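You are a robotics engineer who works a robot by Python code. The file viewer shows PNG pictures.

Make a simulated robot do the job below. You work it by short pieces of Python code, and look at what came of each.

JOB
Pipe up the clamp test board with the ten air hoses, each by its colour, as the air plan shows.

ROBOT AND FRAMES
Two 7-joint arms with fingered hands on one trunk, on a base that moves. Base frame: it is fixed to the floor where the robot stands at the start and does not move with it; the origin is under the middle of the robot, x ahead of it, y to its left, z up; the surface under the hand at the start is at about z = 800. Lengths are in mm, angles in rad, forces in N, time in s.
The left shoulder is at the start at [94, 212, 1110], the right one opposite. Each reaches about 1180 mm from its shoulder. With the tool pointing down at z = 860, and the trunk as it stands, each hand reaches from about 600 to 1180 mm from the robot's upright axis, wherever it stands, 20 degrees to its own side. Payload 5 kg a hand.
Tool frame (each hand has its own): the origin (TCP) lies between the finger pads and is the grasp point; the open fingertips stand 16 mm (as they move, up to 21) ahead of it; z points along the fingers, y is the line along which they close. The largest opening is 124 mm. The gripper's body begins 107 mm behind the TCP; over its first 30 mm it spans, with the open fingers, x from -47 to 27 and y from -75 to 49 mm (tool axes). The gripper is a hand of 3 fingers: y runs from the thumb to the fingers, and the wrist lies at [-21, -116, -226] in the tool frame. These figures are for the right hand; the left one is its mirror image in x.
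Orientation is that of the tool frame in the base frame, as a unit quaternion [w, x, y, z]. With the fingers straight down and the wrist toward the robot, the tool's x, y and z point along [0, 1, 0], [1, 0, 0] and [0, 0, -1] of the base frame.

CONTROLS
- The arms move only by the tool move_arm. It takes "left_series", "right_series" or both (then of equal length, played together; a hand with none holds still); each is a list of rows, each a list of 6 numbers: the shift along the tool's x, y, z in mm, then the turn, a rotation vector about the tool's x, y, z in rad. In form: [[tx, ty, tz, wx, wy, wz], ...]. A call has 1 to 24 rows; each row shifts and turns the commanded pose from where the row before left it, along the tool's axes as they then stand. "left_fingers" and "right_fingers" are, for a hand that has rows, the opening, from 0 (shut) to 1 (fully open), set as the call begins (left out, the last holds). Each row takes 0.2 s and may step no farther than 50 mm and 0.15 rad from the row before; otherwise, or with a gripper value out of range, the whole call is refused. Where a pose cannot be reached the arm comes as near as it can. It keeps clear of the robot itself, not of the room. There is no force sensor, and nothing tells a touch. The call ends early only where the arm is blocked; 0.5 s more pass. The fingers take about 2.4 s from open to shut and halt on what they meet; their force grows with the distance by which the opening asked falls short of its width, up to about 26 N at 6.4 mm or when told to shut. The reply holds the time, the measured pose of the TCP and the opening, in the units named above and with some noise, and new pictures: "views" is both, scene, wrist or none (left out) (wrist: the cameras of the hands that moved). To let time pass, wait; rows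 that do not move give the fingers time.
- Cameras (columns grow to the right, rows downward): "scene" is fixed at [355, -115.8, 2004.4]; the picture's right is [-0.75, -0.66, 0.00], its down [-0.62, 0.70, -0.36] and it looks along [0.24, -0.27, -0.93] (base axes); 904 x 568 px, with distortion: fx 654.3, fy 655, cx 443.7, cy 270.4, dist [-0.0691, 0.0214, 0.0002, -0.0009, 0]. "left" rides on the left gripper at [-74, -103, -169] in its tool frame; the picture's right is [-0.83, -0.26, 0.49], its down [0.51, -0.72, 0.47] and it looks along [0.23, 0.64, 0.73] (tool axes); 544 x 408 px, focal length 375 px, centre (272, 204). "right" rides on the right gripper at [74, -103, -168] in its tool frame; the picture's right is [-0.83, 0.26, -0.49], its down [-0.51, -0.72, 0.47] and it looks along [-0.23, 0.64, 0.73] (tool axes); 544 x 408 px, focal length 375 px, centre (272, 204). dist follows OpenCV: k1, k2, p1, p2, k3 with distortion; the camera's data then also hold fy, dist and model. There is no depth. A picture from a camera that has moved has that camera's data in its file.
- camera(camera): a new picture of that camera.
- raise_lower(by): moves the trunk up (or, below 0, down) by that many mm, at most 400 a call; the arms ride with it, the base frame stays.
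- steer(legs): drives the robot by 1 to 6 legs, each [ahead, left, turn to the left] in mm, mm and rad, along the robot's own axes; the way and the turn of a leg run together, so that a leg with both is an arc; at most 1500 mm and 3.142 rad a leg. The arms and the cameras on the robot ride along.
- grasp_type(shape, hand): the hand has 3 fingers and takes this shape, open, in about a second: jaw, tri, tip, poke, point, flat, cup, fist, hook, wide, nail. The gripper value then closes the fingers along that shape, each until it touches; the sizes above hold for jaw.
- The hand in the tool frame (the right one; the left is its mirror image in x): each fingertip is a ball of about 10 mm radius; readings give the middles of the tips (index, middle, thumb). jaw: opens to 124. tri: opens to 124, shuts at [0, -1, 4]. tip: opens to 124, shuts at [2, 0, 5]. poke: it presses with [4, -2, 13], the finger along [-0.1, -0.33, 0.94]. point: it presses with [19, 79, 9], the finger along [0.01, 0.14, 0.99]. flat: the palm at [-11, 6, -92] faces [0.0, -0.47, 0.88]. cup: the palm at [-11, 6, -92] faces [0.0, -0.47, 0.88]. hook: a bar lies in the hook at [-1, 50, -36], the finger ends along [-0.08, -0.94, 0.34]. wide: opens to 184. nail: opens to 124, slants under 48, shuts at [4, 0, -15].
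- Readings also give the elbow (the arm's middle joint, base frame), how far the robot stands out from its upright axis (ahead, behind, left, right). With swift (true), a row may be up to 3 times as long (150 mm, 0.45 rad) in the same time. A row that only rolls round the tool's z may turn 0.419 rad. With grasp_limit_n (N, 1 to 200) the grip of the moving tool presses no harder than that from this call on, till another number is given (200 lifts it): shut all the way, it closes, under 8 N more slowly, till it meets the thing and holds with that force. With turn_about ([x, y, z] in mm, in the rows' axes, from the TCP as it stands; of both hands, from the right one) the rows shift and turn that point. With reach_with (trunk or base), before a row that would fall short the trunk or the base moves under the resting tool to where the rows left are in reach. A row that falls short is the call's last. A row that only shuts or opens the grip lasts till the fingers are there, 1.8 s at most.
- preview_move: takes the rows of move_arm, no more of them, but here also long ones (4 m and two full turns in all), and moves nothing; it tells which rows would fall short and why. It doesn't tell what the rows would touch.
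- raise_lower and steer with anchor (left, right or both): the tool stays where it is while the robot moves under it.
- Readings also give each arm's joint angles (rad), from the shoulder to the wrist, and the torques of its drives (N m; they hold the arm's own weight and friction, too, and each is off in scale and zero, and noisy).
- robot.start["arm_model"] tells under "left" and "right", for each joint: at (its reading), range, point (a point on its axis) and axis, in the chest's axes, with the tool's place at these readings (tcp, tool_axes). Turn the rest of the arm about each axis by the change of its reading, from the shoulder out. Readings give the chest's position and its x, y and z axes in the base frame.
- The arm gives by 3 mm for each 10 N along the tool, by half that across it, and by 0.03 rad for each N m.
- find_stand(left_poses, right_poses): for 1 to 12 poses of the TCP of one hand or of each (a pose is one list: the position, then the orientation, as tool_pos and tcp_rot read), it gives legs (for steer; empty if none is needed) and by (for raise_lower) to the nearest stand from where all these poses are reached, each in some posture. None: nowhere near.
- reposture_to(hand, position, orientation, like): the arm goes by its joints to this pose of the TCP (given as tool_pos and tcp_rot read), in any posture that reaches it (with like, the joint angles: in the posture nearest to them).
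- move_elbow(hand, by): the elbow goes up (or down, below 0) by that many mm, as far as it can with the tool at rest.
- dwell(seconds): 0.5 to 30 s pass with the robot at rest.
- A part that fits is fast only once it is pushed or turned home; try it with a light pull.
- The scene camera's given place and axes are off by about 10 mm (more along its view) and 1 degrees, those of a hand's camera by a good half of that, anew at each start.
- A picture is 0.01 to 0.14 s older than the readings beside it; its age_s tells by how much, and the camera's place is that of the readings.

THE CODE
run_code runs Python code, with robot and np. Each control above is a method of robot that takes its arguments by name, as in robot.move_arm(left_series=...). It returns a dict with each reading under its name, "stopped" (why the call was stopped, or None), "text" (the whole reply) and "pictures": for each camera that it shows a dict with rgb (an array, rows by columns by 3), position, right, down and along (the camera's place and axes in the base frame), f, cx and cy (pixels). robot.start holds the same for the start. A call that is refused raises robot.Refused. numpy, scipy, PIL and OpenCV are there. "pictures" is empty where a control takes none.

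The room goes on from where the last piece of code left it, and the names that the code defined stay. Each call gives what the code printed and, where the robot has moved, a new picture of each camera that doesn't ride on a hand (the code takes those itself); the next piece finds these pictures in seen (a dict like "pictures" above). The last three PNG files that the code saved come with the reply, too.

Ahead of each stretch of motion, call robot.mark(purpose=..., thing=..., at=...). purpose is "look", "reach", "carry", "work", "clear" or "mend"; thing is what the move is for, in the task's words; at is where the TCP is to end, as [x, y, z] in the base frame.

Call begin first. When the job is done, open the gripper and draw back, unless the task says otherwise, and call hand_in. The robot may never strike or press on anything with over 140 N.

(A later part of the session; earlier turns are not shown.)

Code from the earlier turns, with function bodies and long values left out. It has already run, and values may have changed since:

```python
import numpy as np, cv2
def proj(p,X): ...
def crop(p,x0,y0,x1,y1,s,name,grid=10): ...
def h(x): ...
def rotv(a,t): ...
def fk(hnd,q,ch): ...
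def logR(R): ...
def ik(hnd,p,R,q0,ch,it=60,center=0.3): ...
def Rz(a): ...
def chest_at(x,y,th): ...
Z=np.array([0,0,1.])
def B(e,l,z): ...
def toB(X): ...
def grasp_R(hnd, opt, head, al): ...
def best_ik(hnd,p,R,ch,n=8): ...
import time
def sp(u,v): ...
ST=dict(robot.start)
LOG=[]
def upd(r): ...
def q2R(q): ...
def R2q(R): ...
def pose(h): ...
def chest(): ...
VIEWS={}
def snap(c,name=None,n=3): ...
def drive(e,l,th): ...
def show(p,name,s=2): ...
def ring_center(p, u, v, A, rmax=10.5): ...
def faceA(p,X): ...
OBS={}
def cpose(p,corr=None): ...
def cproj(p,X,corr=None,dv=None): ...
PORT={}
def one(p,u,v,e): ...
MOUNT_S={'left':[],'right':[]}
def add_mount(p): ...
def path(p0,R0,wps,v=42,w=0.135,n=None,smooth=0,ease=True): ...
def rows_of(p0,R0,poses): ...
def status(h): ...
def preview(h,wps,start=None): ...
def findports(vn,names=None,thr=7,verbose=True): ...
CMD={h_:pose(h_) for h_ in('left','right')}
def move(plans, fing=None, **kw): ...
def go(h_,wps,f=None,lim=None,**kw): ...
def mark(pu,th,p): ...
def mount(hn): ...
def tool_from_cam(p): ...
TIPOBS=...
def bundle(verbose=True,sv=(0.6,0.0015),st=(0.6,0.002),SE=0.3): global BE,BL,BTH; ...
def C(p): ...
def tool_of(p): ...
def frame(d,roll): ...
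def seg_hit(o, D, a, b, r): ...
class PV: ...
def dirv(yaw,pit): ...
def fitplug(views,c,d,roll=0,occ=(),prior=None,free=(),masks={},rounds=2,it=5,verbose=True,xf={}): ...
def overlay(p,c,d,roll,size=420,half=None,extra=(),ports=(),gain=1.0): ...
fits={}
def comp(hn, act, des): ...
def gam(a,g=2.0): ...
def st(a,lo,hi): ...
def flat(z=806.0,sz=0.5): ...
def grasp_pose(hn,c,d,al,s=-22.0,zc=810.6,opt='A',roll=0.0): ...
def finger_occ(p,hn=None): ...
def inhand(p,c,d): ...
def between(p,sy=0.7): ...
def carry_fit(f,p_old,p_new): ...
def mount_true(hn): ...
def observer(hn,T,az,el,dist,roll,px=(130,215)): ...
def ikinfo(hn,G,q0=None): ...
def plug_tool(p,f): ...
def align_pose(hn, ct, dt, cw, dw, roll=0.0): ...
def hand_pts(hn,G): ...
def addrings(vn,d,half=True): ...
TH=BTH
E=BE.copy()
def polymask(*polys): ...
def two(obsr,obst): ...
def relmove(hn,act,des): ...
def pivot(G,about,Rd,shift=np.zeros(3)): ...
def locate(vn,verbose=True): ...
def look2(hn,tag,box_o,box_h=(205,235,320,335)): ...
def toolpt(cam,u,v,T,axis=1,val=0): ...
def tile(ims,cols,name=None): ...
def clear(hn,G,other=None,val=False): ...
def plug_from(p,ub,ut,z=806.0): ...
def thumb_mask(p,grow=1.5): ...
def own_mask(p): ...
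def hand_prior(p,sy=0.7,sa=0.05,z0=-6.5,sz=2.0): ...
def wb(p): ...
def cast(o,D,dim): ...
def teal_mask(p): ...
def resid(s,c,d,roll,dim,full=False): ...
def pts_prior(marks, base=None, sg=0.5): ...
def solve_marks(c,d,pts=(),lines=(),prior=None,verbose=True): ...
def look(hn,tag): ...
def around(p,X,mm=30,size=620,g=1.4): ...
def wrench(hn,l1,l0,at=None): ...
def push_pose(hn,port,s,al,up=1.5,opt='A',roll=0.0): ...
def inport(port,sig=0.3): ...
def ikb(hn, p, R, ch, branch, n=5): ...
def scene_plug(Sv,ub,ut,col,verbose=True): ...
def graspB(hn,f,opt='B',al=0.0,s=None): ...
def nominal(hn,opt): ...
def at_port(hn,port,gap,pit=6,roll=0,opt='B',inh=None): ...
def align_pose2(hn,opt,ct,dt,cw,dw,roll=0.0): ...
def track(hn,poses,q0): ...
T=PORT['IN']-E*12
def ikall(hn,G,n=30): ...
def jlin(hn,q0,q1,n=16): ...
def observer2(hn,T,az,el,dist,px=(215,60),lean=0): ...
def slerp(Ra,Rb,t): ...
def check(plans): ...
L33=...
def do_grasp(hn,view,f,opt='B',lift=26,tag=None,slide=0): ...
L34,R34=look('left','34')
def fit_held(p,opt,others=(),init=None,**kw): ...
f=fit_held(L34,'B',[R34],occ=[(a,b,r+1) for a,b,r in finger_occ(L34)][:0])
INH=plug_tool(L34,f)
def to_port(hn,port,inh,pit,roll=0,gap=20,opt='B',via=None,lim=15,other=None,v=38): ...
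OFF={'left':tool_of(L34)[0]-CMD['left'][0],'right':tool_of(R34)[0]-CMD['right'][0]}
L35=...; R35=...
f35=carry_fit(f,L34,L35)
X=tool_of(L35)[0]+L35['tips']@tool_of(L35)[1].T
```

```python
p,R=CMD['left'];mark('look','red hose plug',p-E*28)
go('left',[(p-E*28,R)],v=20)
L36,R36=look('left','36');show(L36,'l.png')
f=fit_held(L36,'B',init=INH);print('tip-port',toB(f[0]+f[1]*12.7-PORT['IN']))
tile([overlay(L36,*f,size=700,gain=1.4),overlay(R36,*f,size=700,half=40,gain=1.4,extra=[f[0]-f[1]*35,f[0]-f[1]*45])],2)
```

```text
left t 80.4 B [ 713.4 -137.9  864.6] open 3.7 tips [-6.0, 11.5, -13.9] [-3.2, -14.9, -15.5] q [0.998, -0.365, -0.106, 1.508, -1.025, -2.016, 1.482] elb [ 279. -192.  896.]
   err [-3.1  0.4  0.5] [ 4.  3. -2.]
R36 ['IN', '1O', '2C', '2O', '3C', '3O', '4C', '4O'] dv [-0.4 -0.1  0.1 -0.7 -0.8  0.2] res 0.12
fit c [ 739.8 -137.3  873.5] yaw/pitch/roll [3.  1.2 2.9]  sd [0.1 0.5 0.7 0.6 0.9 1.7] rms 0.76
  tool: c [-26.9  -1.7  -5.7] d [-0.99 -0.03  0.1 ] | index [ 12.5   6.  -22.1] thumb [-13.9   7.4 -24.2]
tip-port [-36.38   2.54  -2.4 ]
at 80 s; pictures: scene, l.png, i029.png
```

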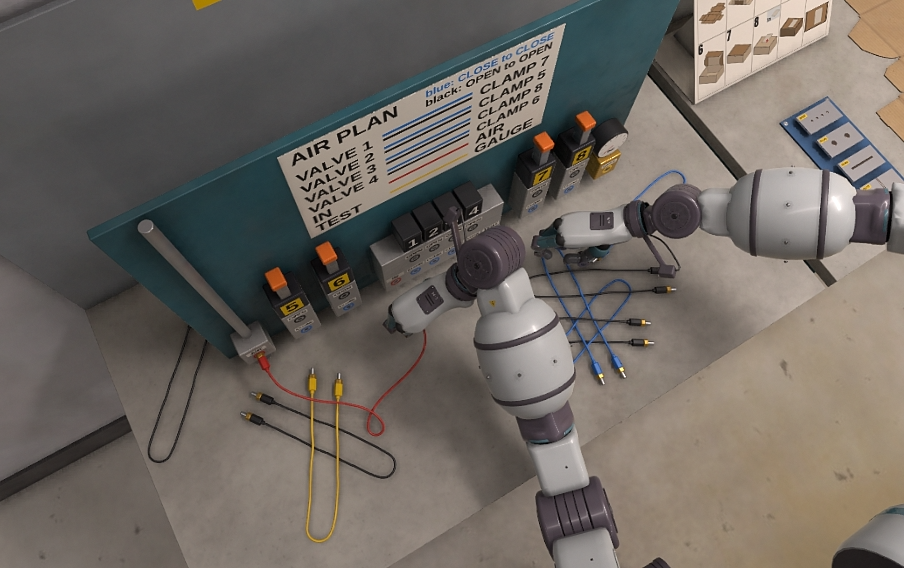

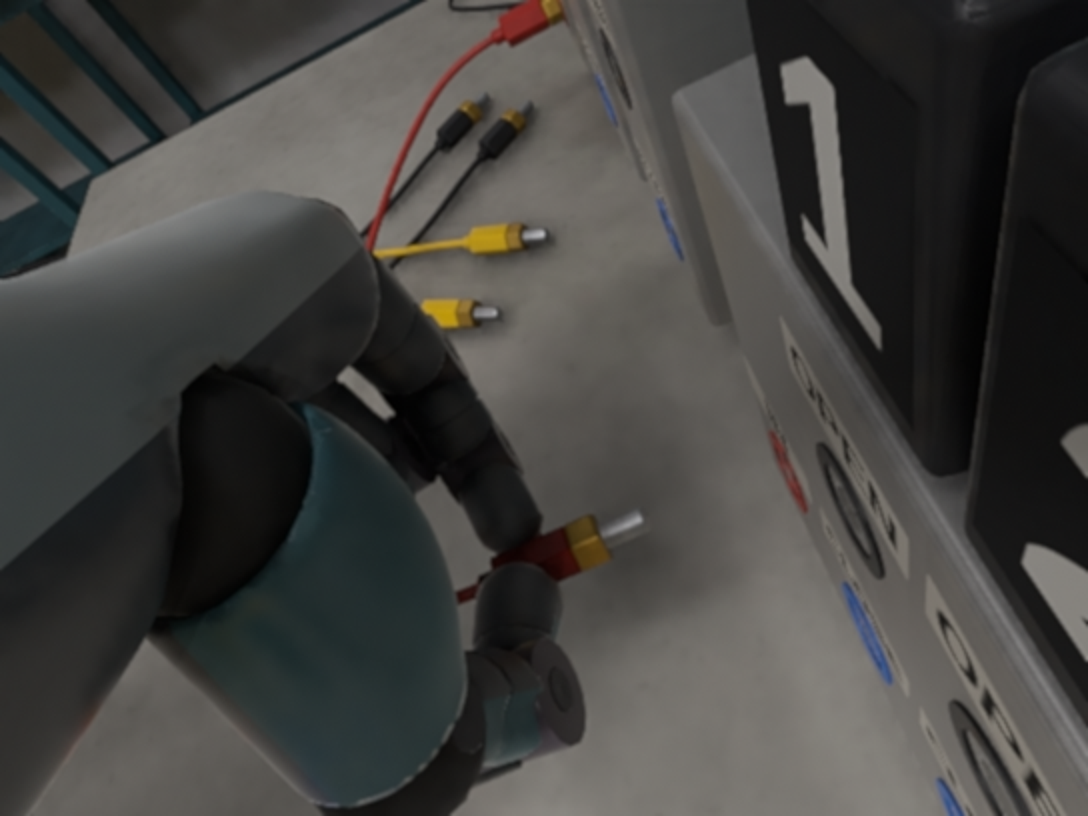

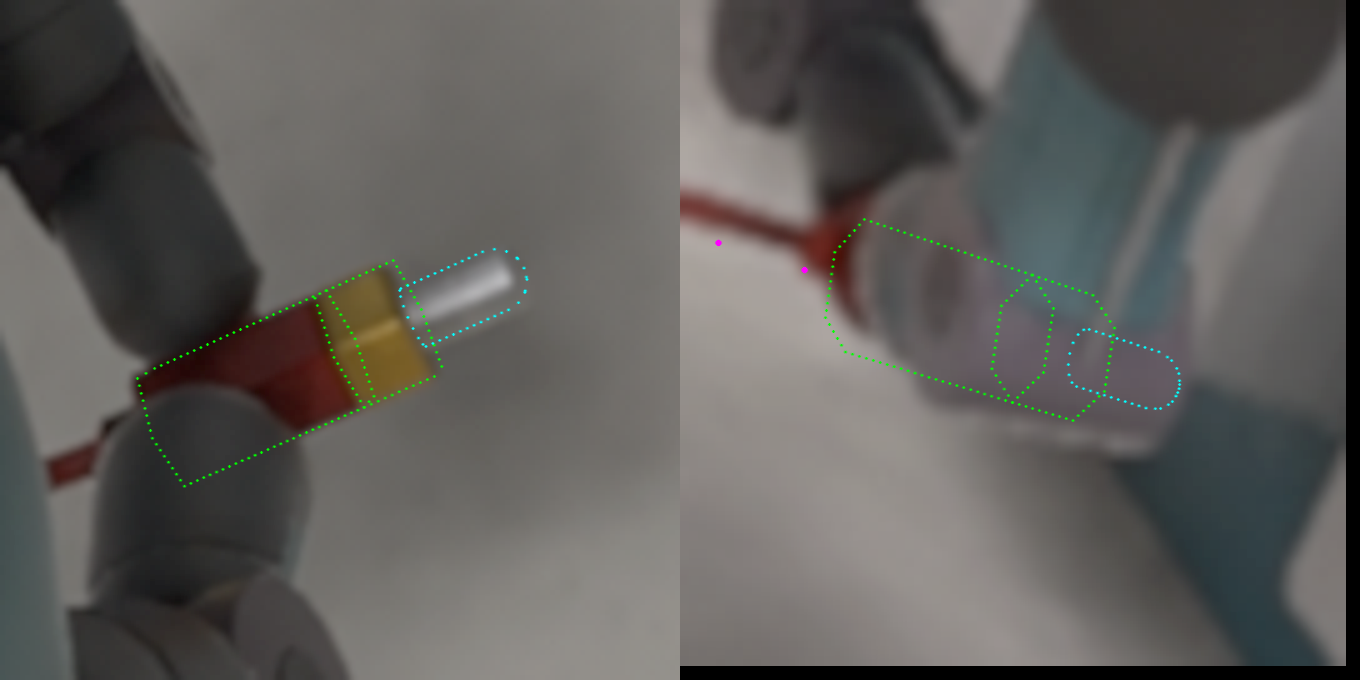

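```python
print(cproj(L36,[PORT[k] for k in('IN','1O','1C','2O','6C','5C')]))
addrings('L36',{'IN':(788,472),'1O':(851,510),'1C':(867,633),'6C':(670,229),'5C':(605,100)});locate('L36')
u=proj(C(R36),f[0]-f[1]*32)[0].astype(int)
tile([gam(crop(R36,u[0]-22,u[1]-18,u[0]+22,u[1]+18,18,None,5),1.4),gam(crop(L36,370,195,470,355,5,None),1.4)],2)
```

```text
[[392.43 233.13]
 [421.91 250.3 ]
 [431.62 313.14]
 [498.03 393.49]
 [333.53 113.02]
 [302.09  48.54]]
IN [394.  236.7] [0.3 1. ] 5.6; 1O [424.6 254.8] [-0.7  0.1] 6.4; 1C [433.4 316.5] [0.1 0.3] 6.0; 6C [334.8 115.4] [0.1 1.2] 8.3; 5C [303.5  51.3] [1.2 1.5] 4.8; 
L36 ['IN', '1O', '1C', '6C', '5C'] dv [-0.4  0.8  1.1  1.9 -2.   0.2] res 0.41
at 80 s; pictures: i030.png
```

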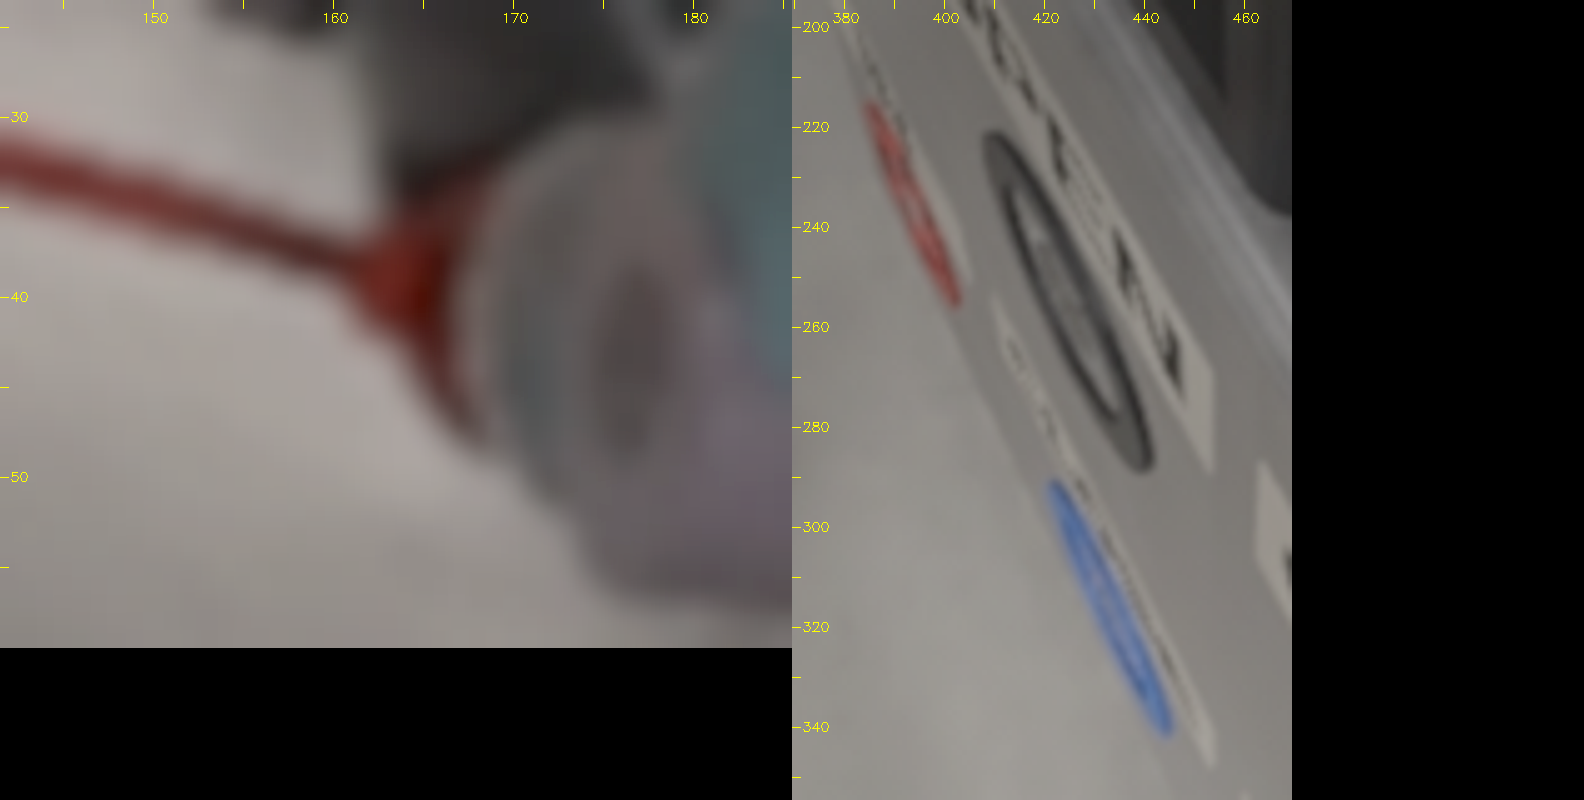

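```python
TIPOBS+=[('left',np.array([-5.1,20.7,-14.6]),np.array([247.0,246.0]))]
for v in ['R4','R20','R24','R27','R30','R31','R34','R35','L19','L27']:
    for k in [k for k in OBS if k[0]==v]: OBS.pop(k)
t0=time.time();bundle(2,sv=(0.6,0.0015),st=(0.8,0.002));print(time.time()-t0)
for c_ in('left','right'): a=np.array(MOUNT_S[c_]);print(c_,len(a),a.mean(0),a.std(0)*[1,1,1,1e3,1e3,1e3])
```

```text
S1 20 rms 0.07 TEST
L0 3 rms 0.06 AIR [-0.6 -0.  -0.2  0.2  0.   0.7] [ 0.8 -0.2  0.7 -0.8  0.9 -1.8]
R0 14 rms 0.05 TEST [-1.1 -0.7  0.5  0.2 -0.4 -0.6] [ 1.1  0.5 -0.6 -2.3  1.7 -0.7]
L1 14 rms 0.03 IN [ 0.4  0.5 -0.5  0.4 -0.4  0.2] [ 0.4 -0.   0.6  1.9 -1.4  0.8]
R1 7 rms 0.13 b3at [-0.7 -0.2 -0.7 -1.2  2.2 -1. ] [ 1.1 -0.3  0.9  0.3 -0.8 -0.3]
L2 18 rms 0.12 r1t [ 0.5 -0.2  0.3 -1.  -0.5  0.4] [-0.2 -0.6 -0.6  0.  -2.3 -0.6]
L3 6 rms 0.14 b3at [ 0.1 -0.4  0.2 -0.2  0.1  0. ] [ 0.1  0.5  0.4  0.5 -2.   0.5]
S0 12 rms 0.21 b3at
L17 4 rms 0.05 7O [-0.6  0.3  0.1 -0.3 -1.  -1.6] [-0.   0.3 -3.8  2.4  3.2 -0.3]
R2 8 rms 0.06 1C [-1.3 -0.2 -0.4 -0.7  0.2  0.7] [ 0.9  0.1 -2.4 -0.6  5.9 -0.7]
R3 8 rms 0.09 IN [-0.8 -0.1 -0.1 -1.1  1.3  1.4] [ 0.9  1.3  1.   0.5 -0.1 -0.3]
L18 5 rms 0.05 TEST [ 0.1  0.2  0.3  0.1 -0.   0.1] [-0.1  0.4  0.4 -1.5 -0.1 -0.6]
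L20 3 rms 0.04 TEST [ 0.1 -0.1  0.4 -1.4 -0.5  1.2] [ 0.8  0.6 -0.8  1.4  0.3 -1.4]
L25 3 rms 0.03 IN [-1.   0.2 -0.1  0.1  1.4 -0.7] [ 0.3  0.2  0.   1.  -1.5 -2.2]
R25 11 rms 0.05 6C [-0.4  0.2 -0.3 -0.8  0.5  0.2] [ 0.7 -0.7  0.5  1.2 -1.9 -0.1]
L26 3 rms 0.03 6O [ 0.3 -0.1 -0.2  0.3 -0.1  0.4] [ 0.1 -0.1  0.  -0.7 -0.2  0.8]
R26 12 rms 0.03 2C [-0.7  0.1  0.  -0.6  0.6  0.2] [ 1.9  0.2  0.5  1.1 -2.5  0.1]
L28 8 rms 0.06 1C [ 0.8  0.3 -0.2  0.5 -0.5  0.5] [-0.2 -0.5  0.8 -0.6  0.6  3. ]
R28 12 rms 0.04 IN [ 0.2 -0.2 -0.5 -0.9  0.3 -0.4] [-0.2  0.9  0.7 -0.4 -0.3  2. ]
L30 5 rms 0.05 2O [-0.1 -0.9  0.7 -0.8 -0.6 -0.6] [ 0.6  0.6 -0.2 -1.3  0.5  1.1]
L32 5 rms 0.08 TEST [ 0.1 -0.9 -0.7  2.7 -0.   1.3] [-0.3  0.9 -0.4  1.6 -0.9  1. ]
R32 12 rms 0.06 5O [-0.5 -0.4 -0.2  0.4  0.4 -1. ] [ 0.5  0.4  0.2 -0.5  0.9  0.9]
L33 4 rms 0.04 1C [-0.1  0.5  0.4  1.1 -0.2 -0.1] [-0.1 -0.3  0.3 -0.5 -0.6  0.3]
R33 9 rms 0.03 4C [-0.7  0.2 -0.2 -0.9 -0.3 -0.9] [ 1.1 -1.1  0.7  1.3  0.4  2.2]
L34 4 rms 0.05 1C [ 0.6 -1.1 -0.4 -0.7 -0.2  0.2] [-0.5  0.2 -0.1 -0.6  0.8 -3.2]
R36 8 rms 0.04 IN [-0.8  0.1 -0.1 -1.1 -0.  -0.9] [ 0.6 -0.1 -0.7  1.2  0.5  2.2]
L36 5 rms 0.14 IN [-0.3  0.2  0.7  2.3 -1.1 -0. ] [ 0.6  0.4  0.9  1.5 -1.   1.7]
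tip [-0.67  1.02]
tip [ 0.15 -0.07]
tip [1.13 0.42]
cost 122.5 606
scene [-9.3  4.6  0.3 17.9  5.5 -7.9] sd [2.  2.2 1.2 1.8 1.6 0.8]
left [-3.9 -3.9 -0.9  8.1 13.7 -6.7] sd [0.3 0.3 0.4 0.7 0.6 0.7]
right [ 6.7 -4.1 -1.8  3.2 10.1 10.2] sd [0.4 0.3 0.5 0.8 0.6 0.7]
th -18.08 [789.04 875.39 935.44] [0.23 0.33 0.35] AIR:136.5 5C:43.3 6C:-41.7 IN:-139.8 TEST:-344.0 7C:-442.1 8C:-527.2 GAUGE:-620.4 1C:-181.8 2C:-221.8 3C:-261.9 4C:-301.9
7.088230133056641
left 34 [ -74.05 -103.09 -168.73   -0.55   -0.85   -2.52] [0.92 1.06 0.89 2.03 1.41 1.58]
right 3 [  75.   -101.64 -168.06   -0.55    0.85    2.52] [0.59 1.18 1.66 3.14 3.18 2.43]
at 80 s; pictures: none, as the robot has not moved
```

```python
TH=BTH;E=BE.copy();Lv=BL.copy();ZT=800.3
findports('R34',verbose=False);locate('R34')
f34=fit_held(L34,'B',[R34],init=INH)
tp,tR=tool_of(L36)
f=fitplug([L36],tp+tR@INH[0],tR@INH[1],0.05,prior=pts_prior([(R36,-35,162.3,38.8)],hand_prior(L36,sy=1.0,sa=0.08,z0=-9,sz=1.5),0.4),masks={'left':own_mask(L36)},rounds=3);inhand(L36,*f[:2]);print('tip-port',toB(f[0]+f[1]*12.7-PORT['IN']))
fb=carry_fit(f34,L34,L36);print('carried tip-port',toB(fb[0]+fb[1]*12.7-PORT['IN']))
tile([overlay(L36,*f,size=480,gain=1.4),overlay(R36,*f,size=480,half=40,gain=1.4,extra=[f[0]-f[1]*35,f[0]-f[1]*45]),overlay(L36,*fb,size=480,gain=1.4),overlay(R36,*fb,size=480,half=40,gain=1.4,extra=[fb[0]-fb[1]*35,fb[0]-fb[1]*45])],4)
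```

```text
R34 ['IN', '1C', '1O', '2C', '2O', '3C', '3O', '4C', '4O'] dv [-0.3 -0.1 -0.3 -0.8  0.1 -0.1] res 0.08
fit c [ 720.4 -137.2  825.2] yaw/pitch/roll [-72.   -2.9   4. ]  sd [0.1 0.1 0.2 0.3 0.5 1. ] rms 1.1
  tool: c [-27.   -2.6  -6.7] d [-0.99 -0.08  0.05] | index [ 12.9   6.2 -22.2] thumb [-14.6   7.9 -23.7]
fit c [ 740.  -137.4  875.2] yaw/pitch/roll [2.9 1.4 2.5]  sd [0.1 0.3 0.5 0.6 0.8 1.8] rms 0.76
  tool: c [-27.2  -1.9  -6.4] d [-0.99 -0.03  0.1 ] | index [ 12.7   5.3 -22.3] thumb [-13.8   6.7 -24.3]
tip-port [-36.34   3.08   0.09]
carried tip-port [-36.58   1.73   1.1 ]
at 80 s; pictures: i031.png
```

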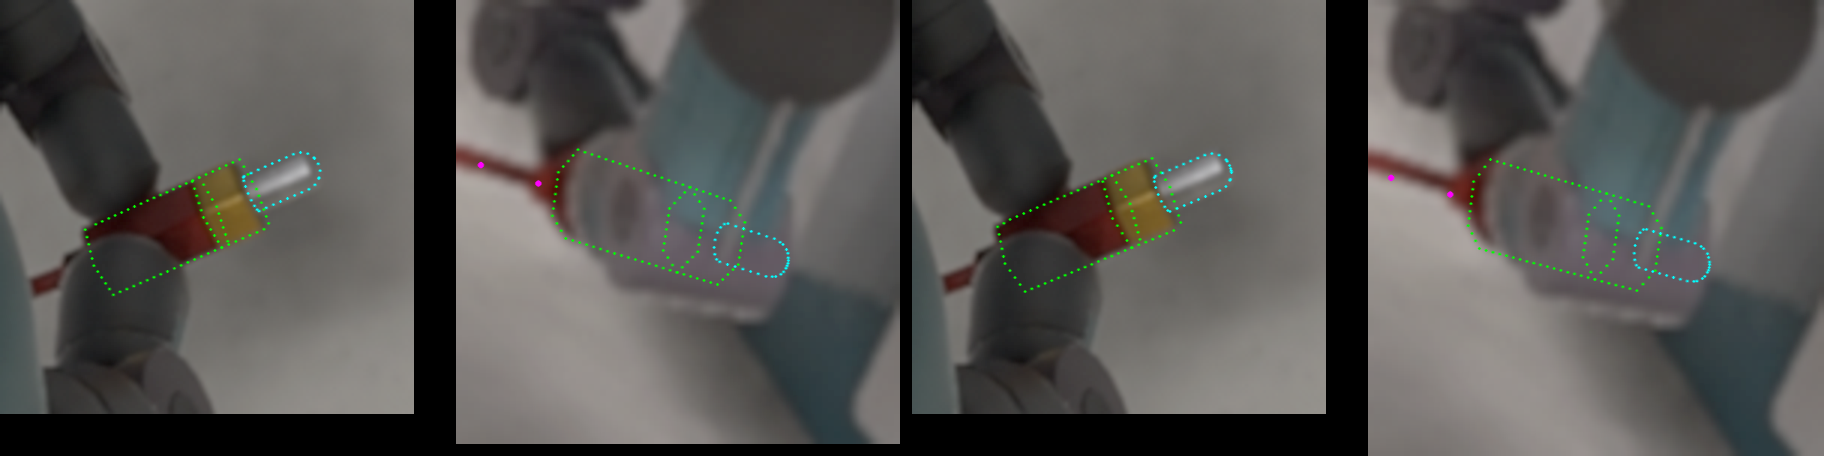

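```python
act=tool_of(L36);tip=PORT['IN']+B(-36.4,2.2,0.7);Rd=rotv(Lv,-np.radians(2.2))@Rz(-0.015)
def ins_pose(hn,act,tip,Rd,port,depth): return comp(hn,act,pivot(act,tip,Rd,PORT[port]+E*depth-tip))
pl=[ins_pose('left',act,tip,Rd,'IN',x) for x in(-26,-14,-7,-4,-2,0,2,4,6)]
print(clear('left',pivot(act,tip,Rd,PORT['IN']+E*12.7-tip)))
seat=ins_pose('left',act,tip,Rd,'IN',12.7);FREE=LOG[-1]
if check({'left':pl}):
    mark('work','red hose plug into IN',seat[0]);move({'left':pl});wrench('left',LOG[-1],FREE)
    R37=snap('right','R37');findports('R37',verbose=False);locate('R37');L37=snap('left','L37')
    tile([around(R37,PORT['IN']-E*20,40,700,1.3),gam(L37['rgb'],1.6)],2)
```

```text
board 0.9(#19,box0) table 69(#10)
left: n 9 board 5@8 table 67@0 | hands 121@0 | every row is in reach
left t 82.6 B [ 754.4 -138.7  863.3] open 3.5 tips [-6.0, 11.5, -13.9] [-1.6, -14.4, -15.9] q [1.07, -0.29, -0.166, 1.4, -0.883, -2.007, 1.587] elb [ 311. -159.  906.]
   err [-4.9  1.6  1.4] [-0.  3. -2.]
hand pushes with [11.1  0.9 -2.2] res [-0.8 -1.6 -0.7 -1.1 -0.8 -0.3  1.6] | full [10.9  4.8 -0.6] [-1.11  0.02 -0.39]
R37 ['1O', '2C', '2O', '3C', '3O', '4C', '4O'] dv [-0.6 -0.6 -0.6  0.5  1.2 -0.1] res 0.12
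at 83 s; pictures: scene, i032.png
```

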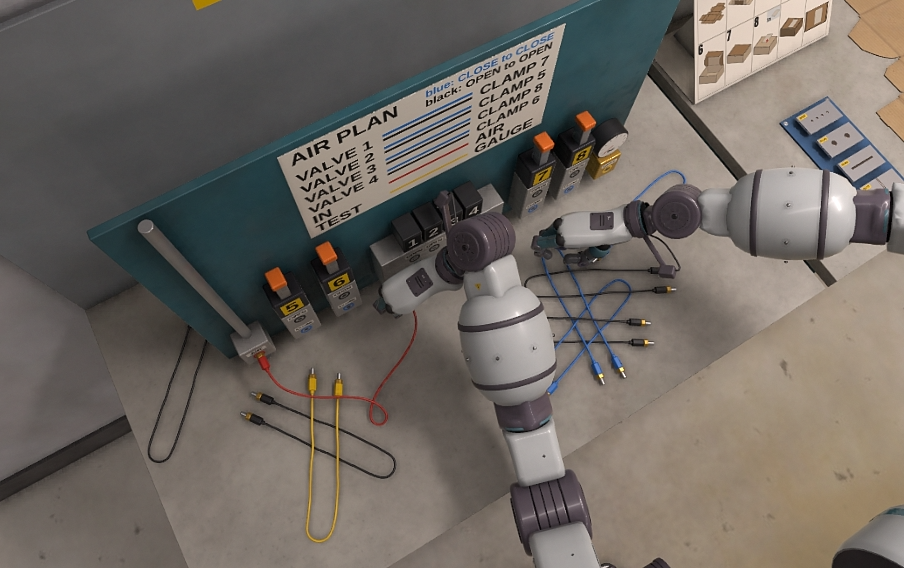

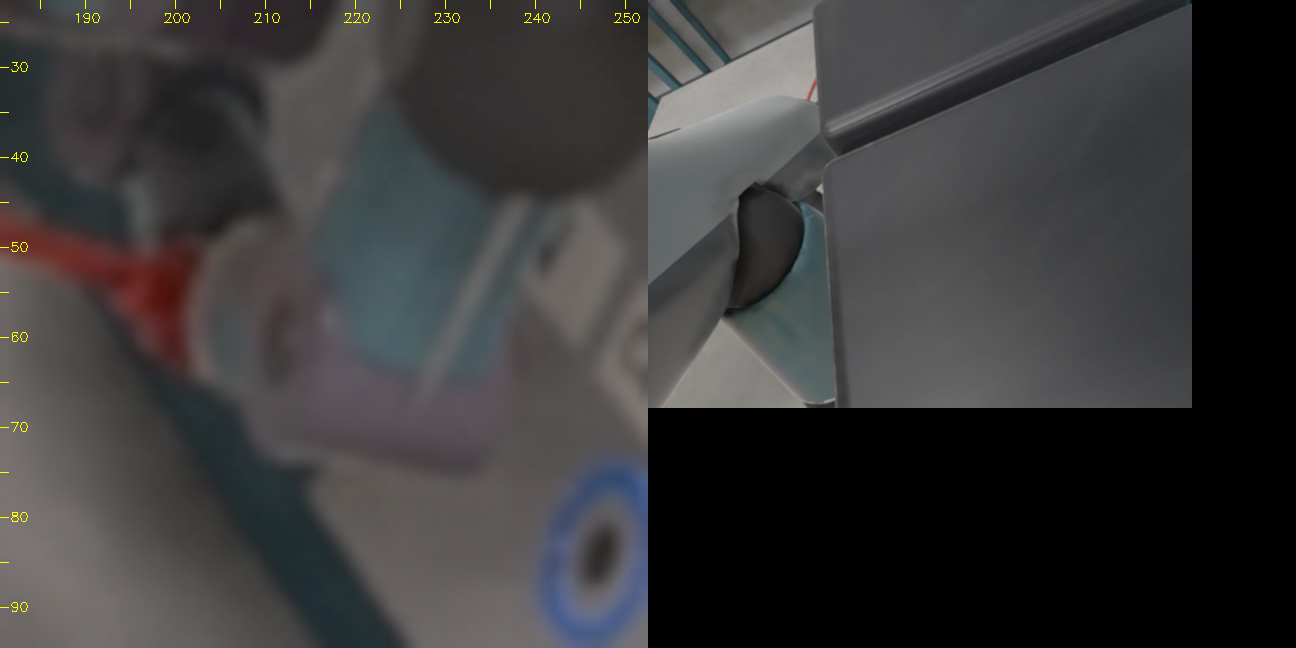

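```python
u=np.array([195,53]);tile([gam(crop(R37,u[0]-22,u[1]-18,u[0]+22,u[1]+18,18,None,5),1.4)],1)
for dep in(0,2,4,6,8):
    for pit in (0,5):
        d=dirv(TH,np.radians(pit));print(dep,pit,proj(C(R37),PORT['IN']+d*(dep-12.7-35))[0].round(1),end='; ')
    print()
fb=carry_fit(f,L36,L37);print('no-slip tip',toB(fb[0]+fb[1]*12.7-PORT['IN']),proj(C(R37),fb[0]-fb[1]*35))
```

```text
0 0 [195.4  51. ]; 0 5 [194.   54.7]; 
2 0 [197.1  51.7]; 2 5 [195.7  55.1]; 
4 0 [198.7  52.3]; 4 5 [197.4  55.5]; 
6 0 [200.4  52.9]; 6 5 [199.1  56. ]; 
8 0 [202.   53.5]; 8 5 [200.8  56.4]; 
no-slip tip [ 3.38  1.19 -0.72] [[197.1   55.38]]
at 83 s; pictures: i033.png
```

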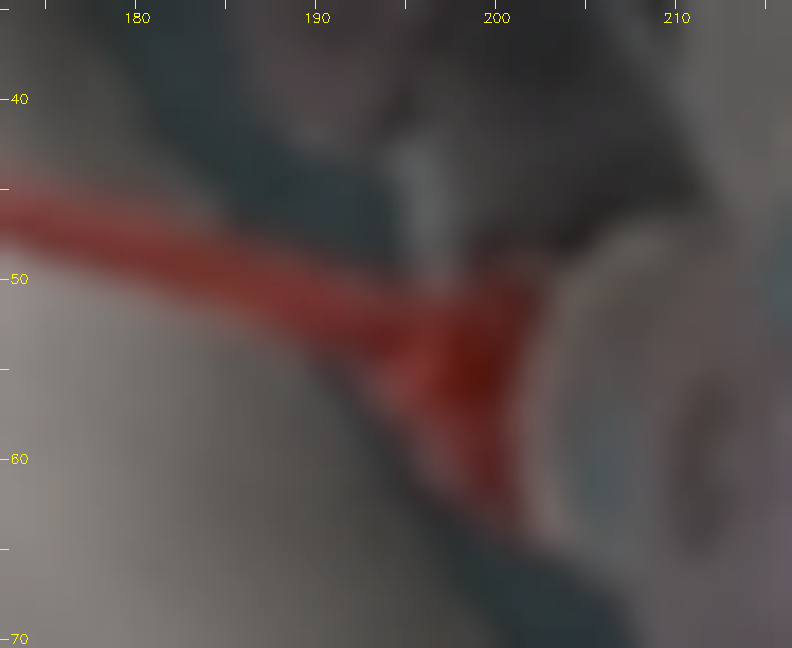

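```python
p,R=CMD['left'];mark('mend','red hose plug',p-E*7)
go('left',[(p-E*7,R)],v=7)
T=PORT['IN']-E*8
for roll in(-45,-30,-15):
    g_=observer('right',T,62,3,450,roll,(130,215));o=ikall('right',g_,16)
    print(roll,toB(g_[0]).round(),clear('right',g_,CMD['left']));
    for x in o[:1]+[x for x in o if x[1][5]<0][:1]: print('   ',round(x[0],2),x[1],toB(x[2][3]).round(),toB(x[2][5]).round())
p,R=CMD['right'];qn=np.array(ST['right_joint angles'])
for w in(B(620,-520,980),B(540,-640,1050),B(500,-760,1100)):
    print(preview('right',[(w,R)])['text'][:130].split('\n')[0],track('right',path(p,R,[(w,R)]),qn))
```

```text
left t 83.2 B [ 749.8 -139.4  862.5] open 3.1 tips [-6.1, 10.6, -13.6] [-2.8, -15.6, -16.5] q [1.059, -0.29, -0.169, 1.415, -0.887, -2.011, 1.581] elb [ 310. -157.  901.]
   err [-2.5  0.9  0.6] [ 2.  4. -2.]
-45 [ 649. -351.  969.] board 129.1(#11,box10) table 78(#19) hands 97
    0.58 [ 1.44  1.14 -1.46  1.93  0.22  0.46 -0.89] [ 216. -858. 1132.] [ 519. -569.  987.]
    0.46 [ 1.93  1.09 -2.07  1.93 -2.4  -0.58  1.83] [ 265. -849. 1217.] [ 519. -569.  987.]
-30 [ 668. -361.  971.] board 110.2(#11,box10) table 77(#19) hands 81
    0.63 [ 1.33  1.11 -1.3   1.88  0.11  0.5  -0.51] [ 212. -853. 1111.] [ 540. -580.  992.]
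    0.48 [ 1.95  1.08 -2.09  1.88 -2.38 -0.63  2.11] [ 272. -845. 1223.] [ 540. -580.  991.]
-15 [ 687. -371.  967.] board 93.5(#11,box10) table 76(#19) hands 73
    0.7 [ 0.87  0.91 -0.61  1.82 -0.61  0.62  0.34] [ 172. -804.  986.] [ 560. -591.  990.]
    0.45 [ 1.98  1.05 -2.12  1.82 -2.34 -0.69  2.37] [ 282. -839. 1228.] [ 560. -591.  990.]
every row is in reach (array([-0.71,  1.85,  0.87,  1.93,  2.33, -0.44, -0.88]), np.float64(0.08963238981769539), np.float64(0.2530673412922839))
every row is in reach (array([ 0.17,  1.4 ,  0.35,  1.96,  2.08, -0.95, -0.76]), np.float64(0.08079900109511606), np.float64(0.26913439854620225))
every row is in reach (array([ 0.24,  1.19,  0.62,  1.8 ,  2.02, -1.4 , -0.79]), np.float64(0.07605766933353952), np.float64(0.2747513512741724))
at 83 s; pictures: scene
```

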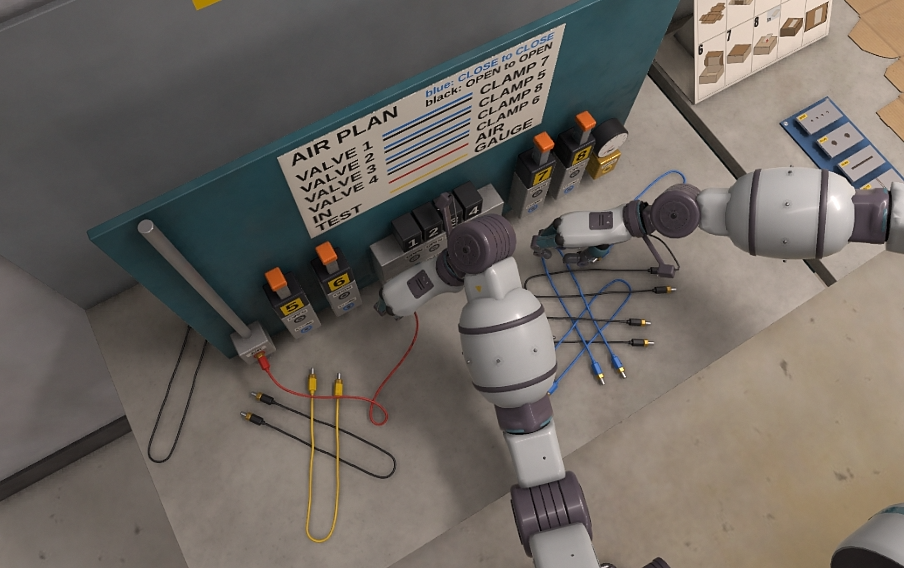

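```python
GR=observer('right',T,63,3,490,-28,(130,215));print(toB(GR[0]))
p,R=CMD['right'];w=B(520,-700,1060)
pr=path(p,R,[(B(640,-480,930),R),(w,R)],smooth=2)
if check({'right':pr}):
    mark('look','red hose plug',GR[0]);move({'right':pr})
    qn=np.array(ST['right_joint angles']);print(preview('right',[GR])['text'][:250])
    for x in ikall('right',GR,16)[:5]: print('   ',round(x[0],2),x[1],toB(x[2][3]).round(),jlin('right',qn,x[1]))
```

```text
[ 657.13 -400.26  972.89]
right: n 11 board 74@0 table 79@0 | hands 126@0 | every row is in reach
right t 85.8 B [ 517.6 -696.7 1059.9] open 24.6 tips [4.5, 22.6, -14.6] [2.8, -23.4, -16.4] q [-0.627, 1.433, 1.087, 1.906, 2.272, -0.956, -0.935] elb [  -5. -919. 1224.]
   err [-2.4  3.3 -0.1] [ 6. -1. -9.]
every row is in reach
right fingertips at the last pose, as now bent (base frame): [[477.0, -567.0, 970.0], [445.0, -604.0, 988.0], [488.0, -610.0, 969.0]]
    0.65 [ 1.39  1.18 -1.38  1.86  0.17  0.59 -0.51] [ 194. -869. 1137.] dev 189 minclear 70 minz 879
    0.65 [ 1.37  1.18 -1.35  1.86  0.16  0.59 -0.49] [ 193. -869. 1134.] dev 190 minclear 70 minz 879
    0.65 [ 1.32  1.18 -1.3   1.86  0.11  0.59 -0.46] [ 189. -868. 1126.] dev 191 minclear 70 minz 879
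    0.65 [ 1.22  1.16 -1.16  1.86  0.01  0.58 -0.37] [ 181. -866. 1108.] dev 194 minclear 70 minz 879
    0.65 [ 1.21  1.16 -1.15  1.86 -0.    0.58 -0.36] [ 180. -865. 1106.] dev 194 minclear 70 minz 879
at 86 s; pictures: scene
```

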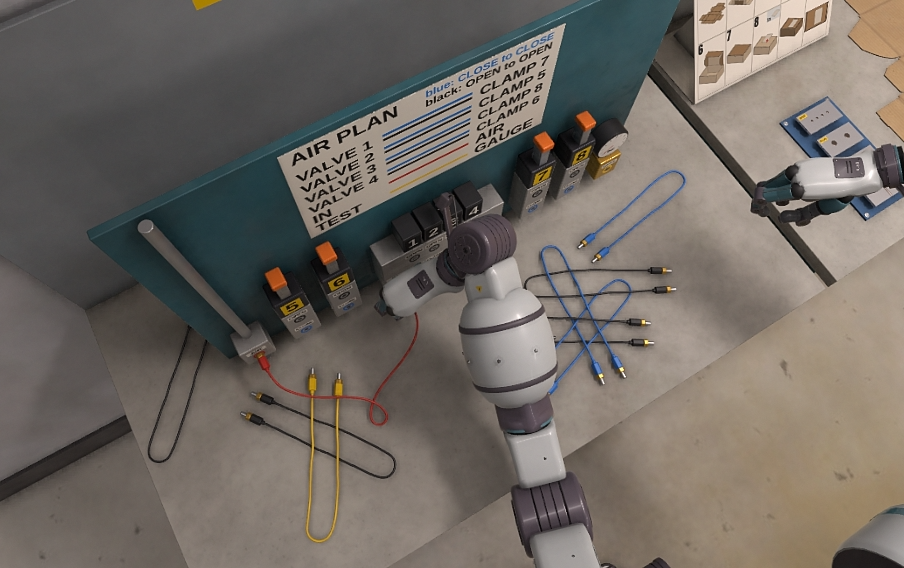

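```python
def repost(hn,G_,like):
    r=upd(robot.reposture_to(hand=hn,position=[float(x) for x in G_[0]],orientation=R2q(G_[1]),like=[float(x) for x in like]))
    CMD[hn]=G_ if not r.get('stopped') else pose(hn);status(hn);p,R=pose(hn);print('   err',toB(p-G_[0]).round(1),(toB(logR(R@G_[1].T))*1000).round())
    return r
repost('right',GR,[1.3,1.17,-1.3,1.86,0.1,0.59,-0.45])
R38=snap('right','R38',n=6);add_mount(R38);findports('R38');locate('R38');L38=snap('left','L38');show(R38,'r.png')
tile([around(R38,PORT['IN']-E*20,36,800,1.4)],1);print(proj(C(R38),PORT['IN']))
```

```text
right t 92.9 B [ 657.4 -401.   972.3] open 24.6 tips [4.5, 22.6, -14.6] [2.8, -23.4, -16.4] q [1.299, 1.173, -1.264, 1.866, 0.091, 0.586, -0.442] elb [ 187. -866. 1123.]
   err [ 0.3 -0.7 -0.6] [ 1. -3. -1.]
R38 AIR(x) [0.4 2.7] e10.7 c-5; 5C(x) [-1.4 -0.4] e14.9 c8; 5O(x) [0.3 0.4] e4.6 c-1; 6C(x) [-4.1  3.5] e5.1 c-2; 6O(x) [-1.7  4.3] e2.3 c-0; IN(x) [-0.5 -0.9] e8.0 c16; TEST [-0.5 -1.2] e6.9 c73; 1C(x) [-0.4 -0.7] e9.6 c45; 1O [-0.7 -0.7] e3.3 c36; 2C [-0.5 -0.8] e5.1 c60; 2O(x) [-3.1 -3.6] e19.7 c-24; 3C [-0.7 -0.9] e4.7 c68; 3O [-0.8 -0.9] e2.5 c78; 4C [-0.7 -1. ] e5.0 c66; 4O(x) [-4.  -4.6] e27.2 c-29
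R38 ['TEST', '1O', '2C', '3C', '3O', '4C'] dv [-0.  -0.7  0.3  1.  -1.3 -0.3] res 0.11
[[127.23 219.2 ]]
at 93 s; pictures: scene, r.png, i034.png
```

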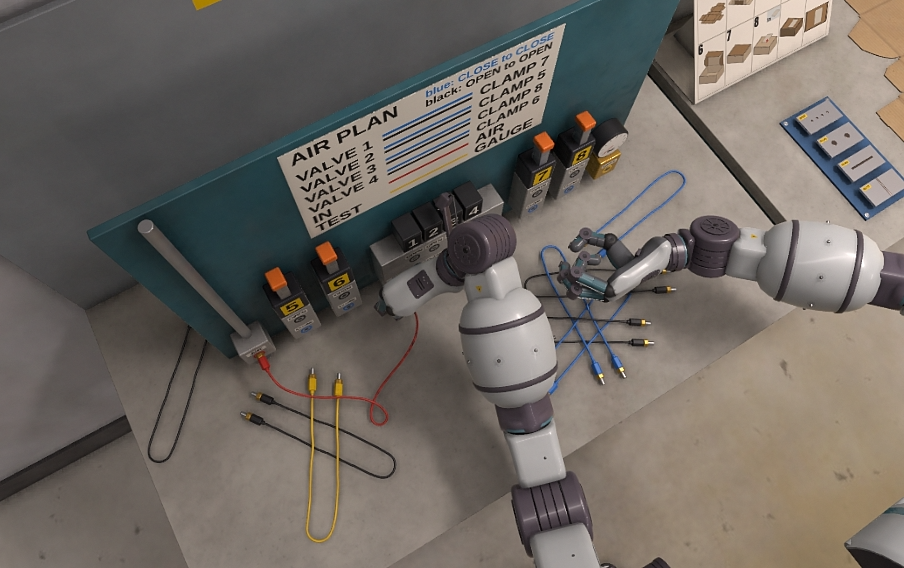

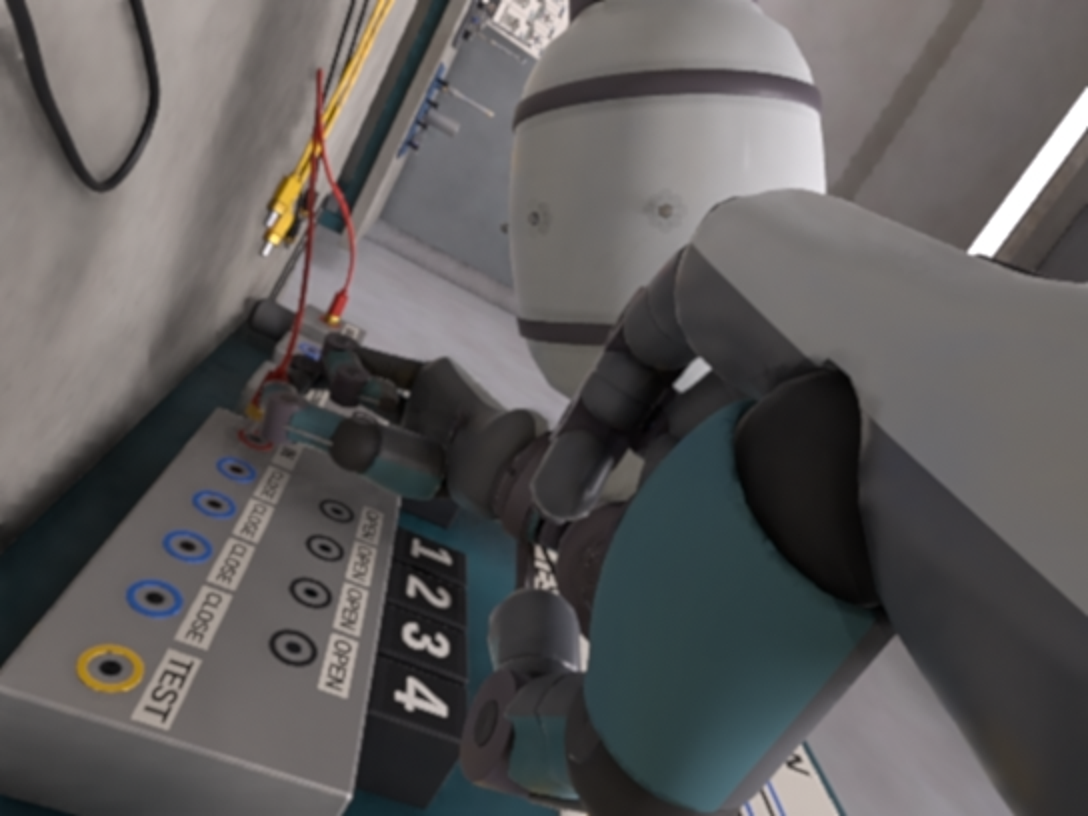

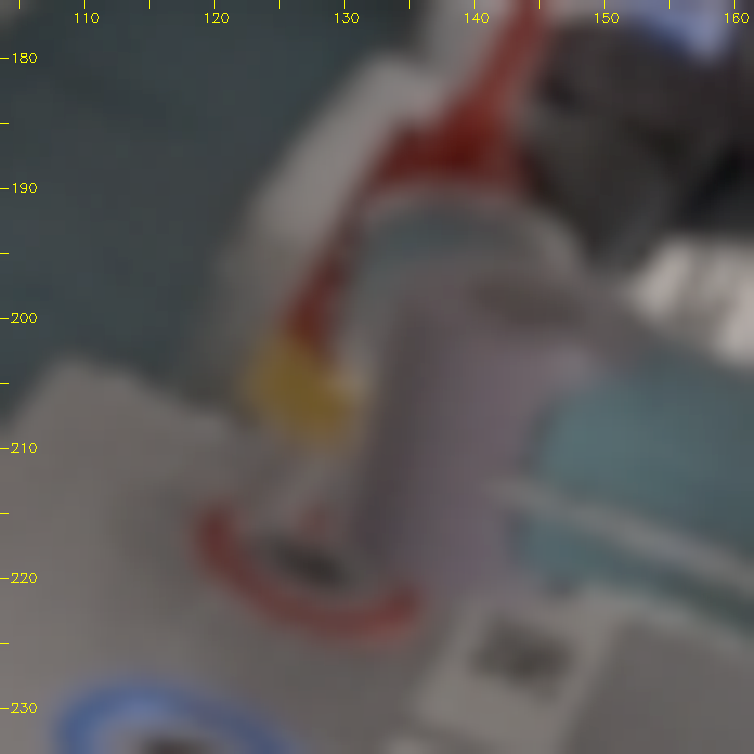

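```python
fb=carry_fit(f,L36,L38);fb=(fb[0]-fb[1]*2.5,fb[1],fb[2]);print('pred tip',toB(fb[0]+fb[1]*12.7-PORT['IN']),np.degrees(np.arcsin(fb[1][2])))
print(proj(C(R38),[PORT['IN'],PORT['IN']-E*10,PORT['IN']+Lv*10,PORT['IN']+Z*10]))
R38['rgb']=snap('right',n=16)['rgb']
mR=polymask([(130.5,193),(137,190),(146,191),(146,175),(170,175),(170,230),(137,222),(130,218),(131.5,209),(129.3,203)])
f38=fitplug([R38],*fb,masks={'right':mR},prior=lambda c,d,ro:[((c-fb[0])@Lv)/0.3,(d-fb[1])@Lv/0.01,(ro-0.05)/0.05],rounds=3);print('tip',toB(f38[0]+f38[1]*12.7-PORT['IN']))
tile([overlay(R38,*fb,size=620,gain=1.5,ports=['IN']),overlay(R38,*f38,size=620,gain=1.5),st(crop(R38,112,196,142,226,20,None,5),30,100)],3)
```

```text
pred tip [-1.84  0.63 -1.54] 3.4995680969560805
[[127.23 219.2 ]
 [130.37 212.48]
 [129.28 215.96]
 [135.08 222.55]]
fit c [ 773.8 -139.6  870. ] yaw/pitch/roll [ 1.9 -3.9  2.2]  sd [0.4 0.3 0.4 0.6 0.9 2.7] rms 0.81
tip [-2.55  0.62 -6.22]
at 93 s; pictures: i035.png
```

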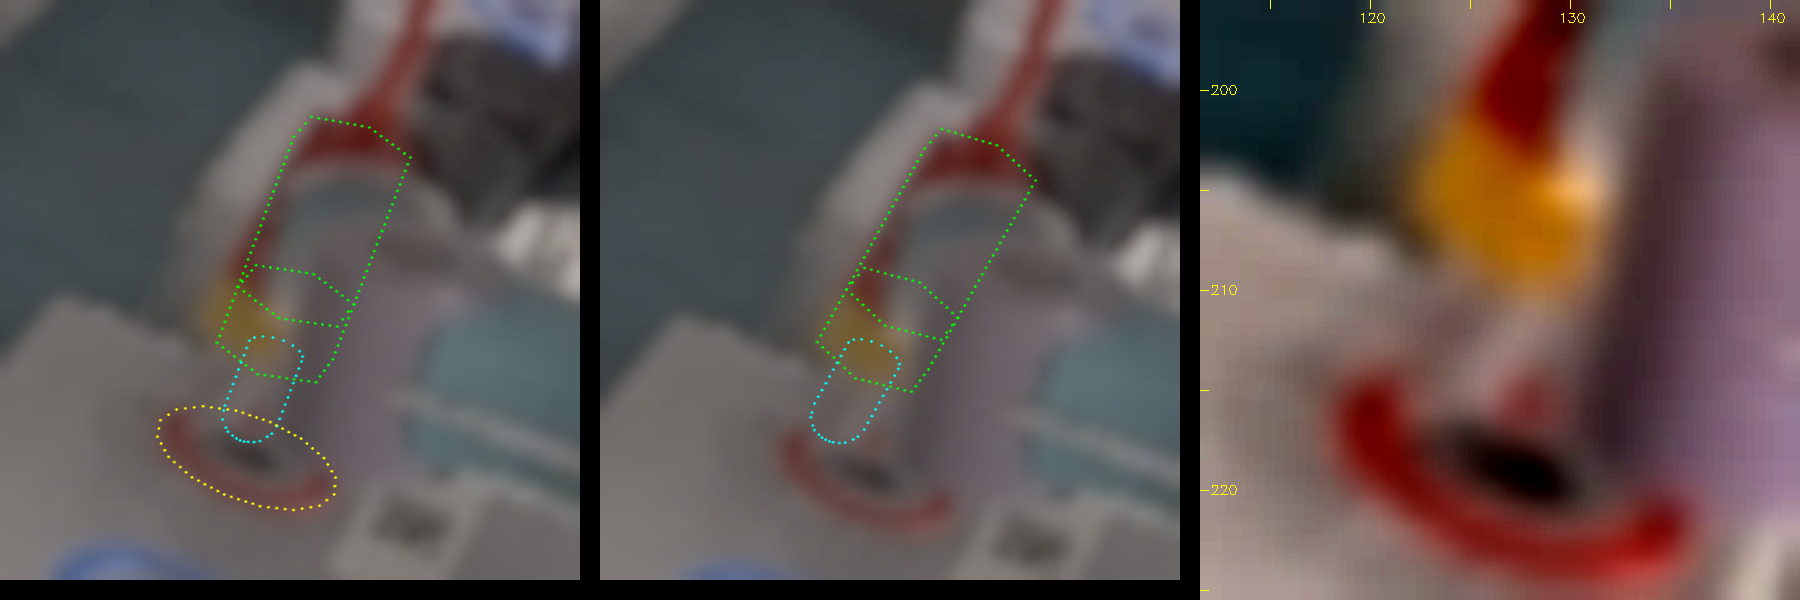

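```python
act=tool_of(L38);tip=f38[0]+f38[1]*12.7;Rd=rotv(Lv,-np.radians(3.5))
g=ins_pose('left',act,tip,Rd,'IN',-30);pl=path(*CMD['left'],[g],v=18)
if check({'left':pl}):
    move({'left':pl})
    def grazing(vn,ks):
        p=VIEWS[vn];c=C(p)
        for k in ks:
            u=proj(c,PORT[k])[0]
            if not(10<u[0]<534 and 10<u[1]<398): continue
            best=None
            for du in([0,0],[2,3],[-2,-3]):
                x,e=ring_center(p,u[0]+du[0],u[1]+du[1],faceA(c,PORT[k]),11.5)
                if np.linalg.norm(x-u)<7 and(best is None or e<best[1]): best=(x,e)
            if best: print(k,(best[0]-u).round(1),round(best[1],1),end='; ');OBS[(vn,k)]=best[0]
        print()
    L39,R39=look('left','39');show(L39,'l.png')
    fb=carry_fit(f38,L38,L39)
    tile([overlay(L39,*fb,size=620,gain=1.5),overlay(R39,*fb,size=620,gain=1.5),around(R39,fb[0]-E*8,30,620)],3)
```

```text
left: n 2 board 32@0 table 69@0 | hands 94@1 | every row is in reach
left t 93.9 B [ 724.1 -140.4  867.7] open 3.1 tips [-6.1, 10.6, -13.6] [-2.8, -15.6, -16.5] q [0.981, -0.291, -0.202, 1.545, -0.916, -2.005, 1.578] elb [ 279. -160.  879.]
   err [-1.2  0.5  1.7] [ 4.  4. -4.]
R39 ['IN', 'TEST', '1C', '2C', '2O', '3C', '4C', '4O'] dv [ 0.2 -1.2  0.7  1.  -1.8 -0.6] res 0.13
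at 94 s; pictures: scene, l.png, i036.png
```

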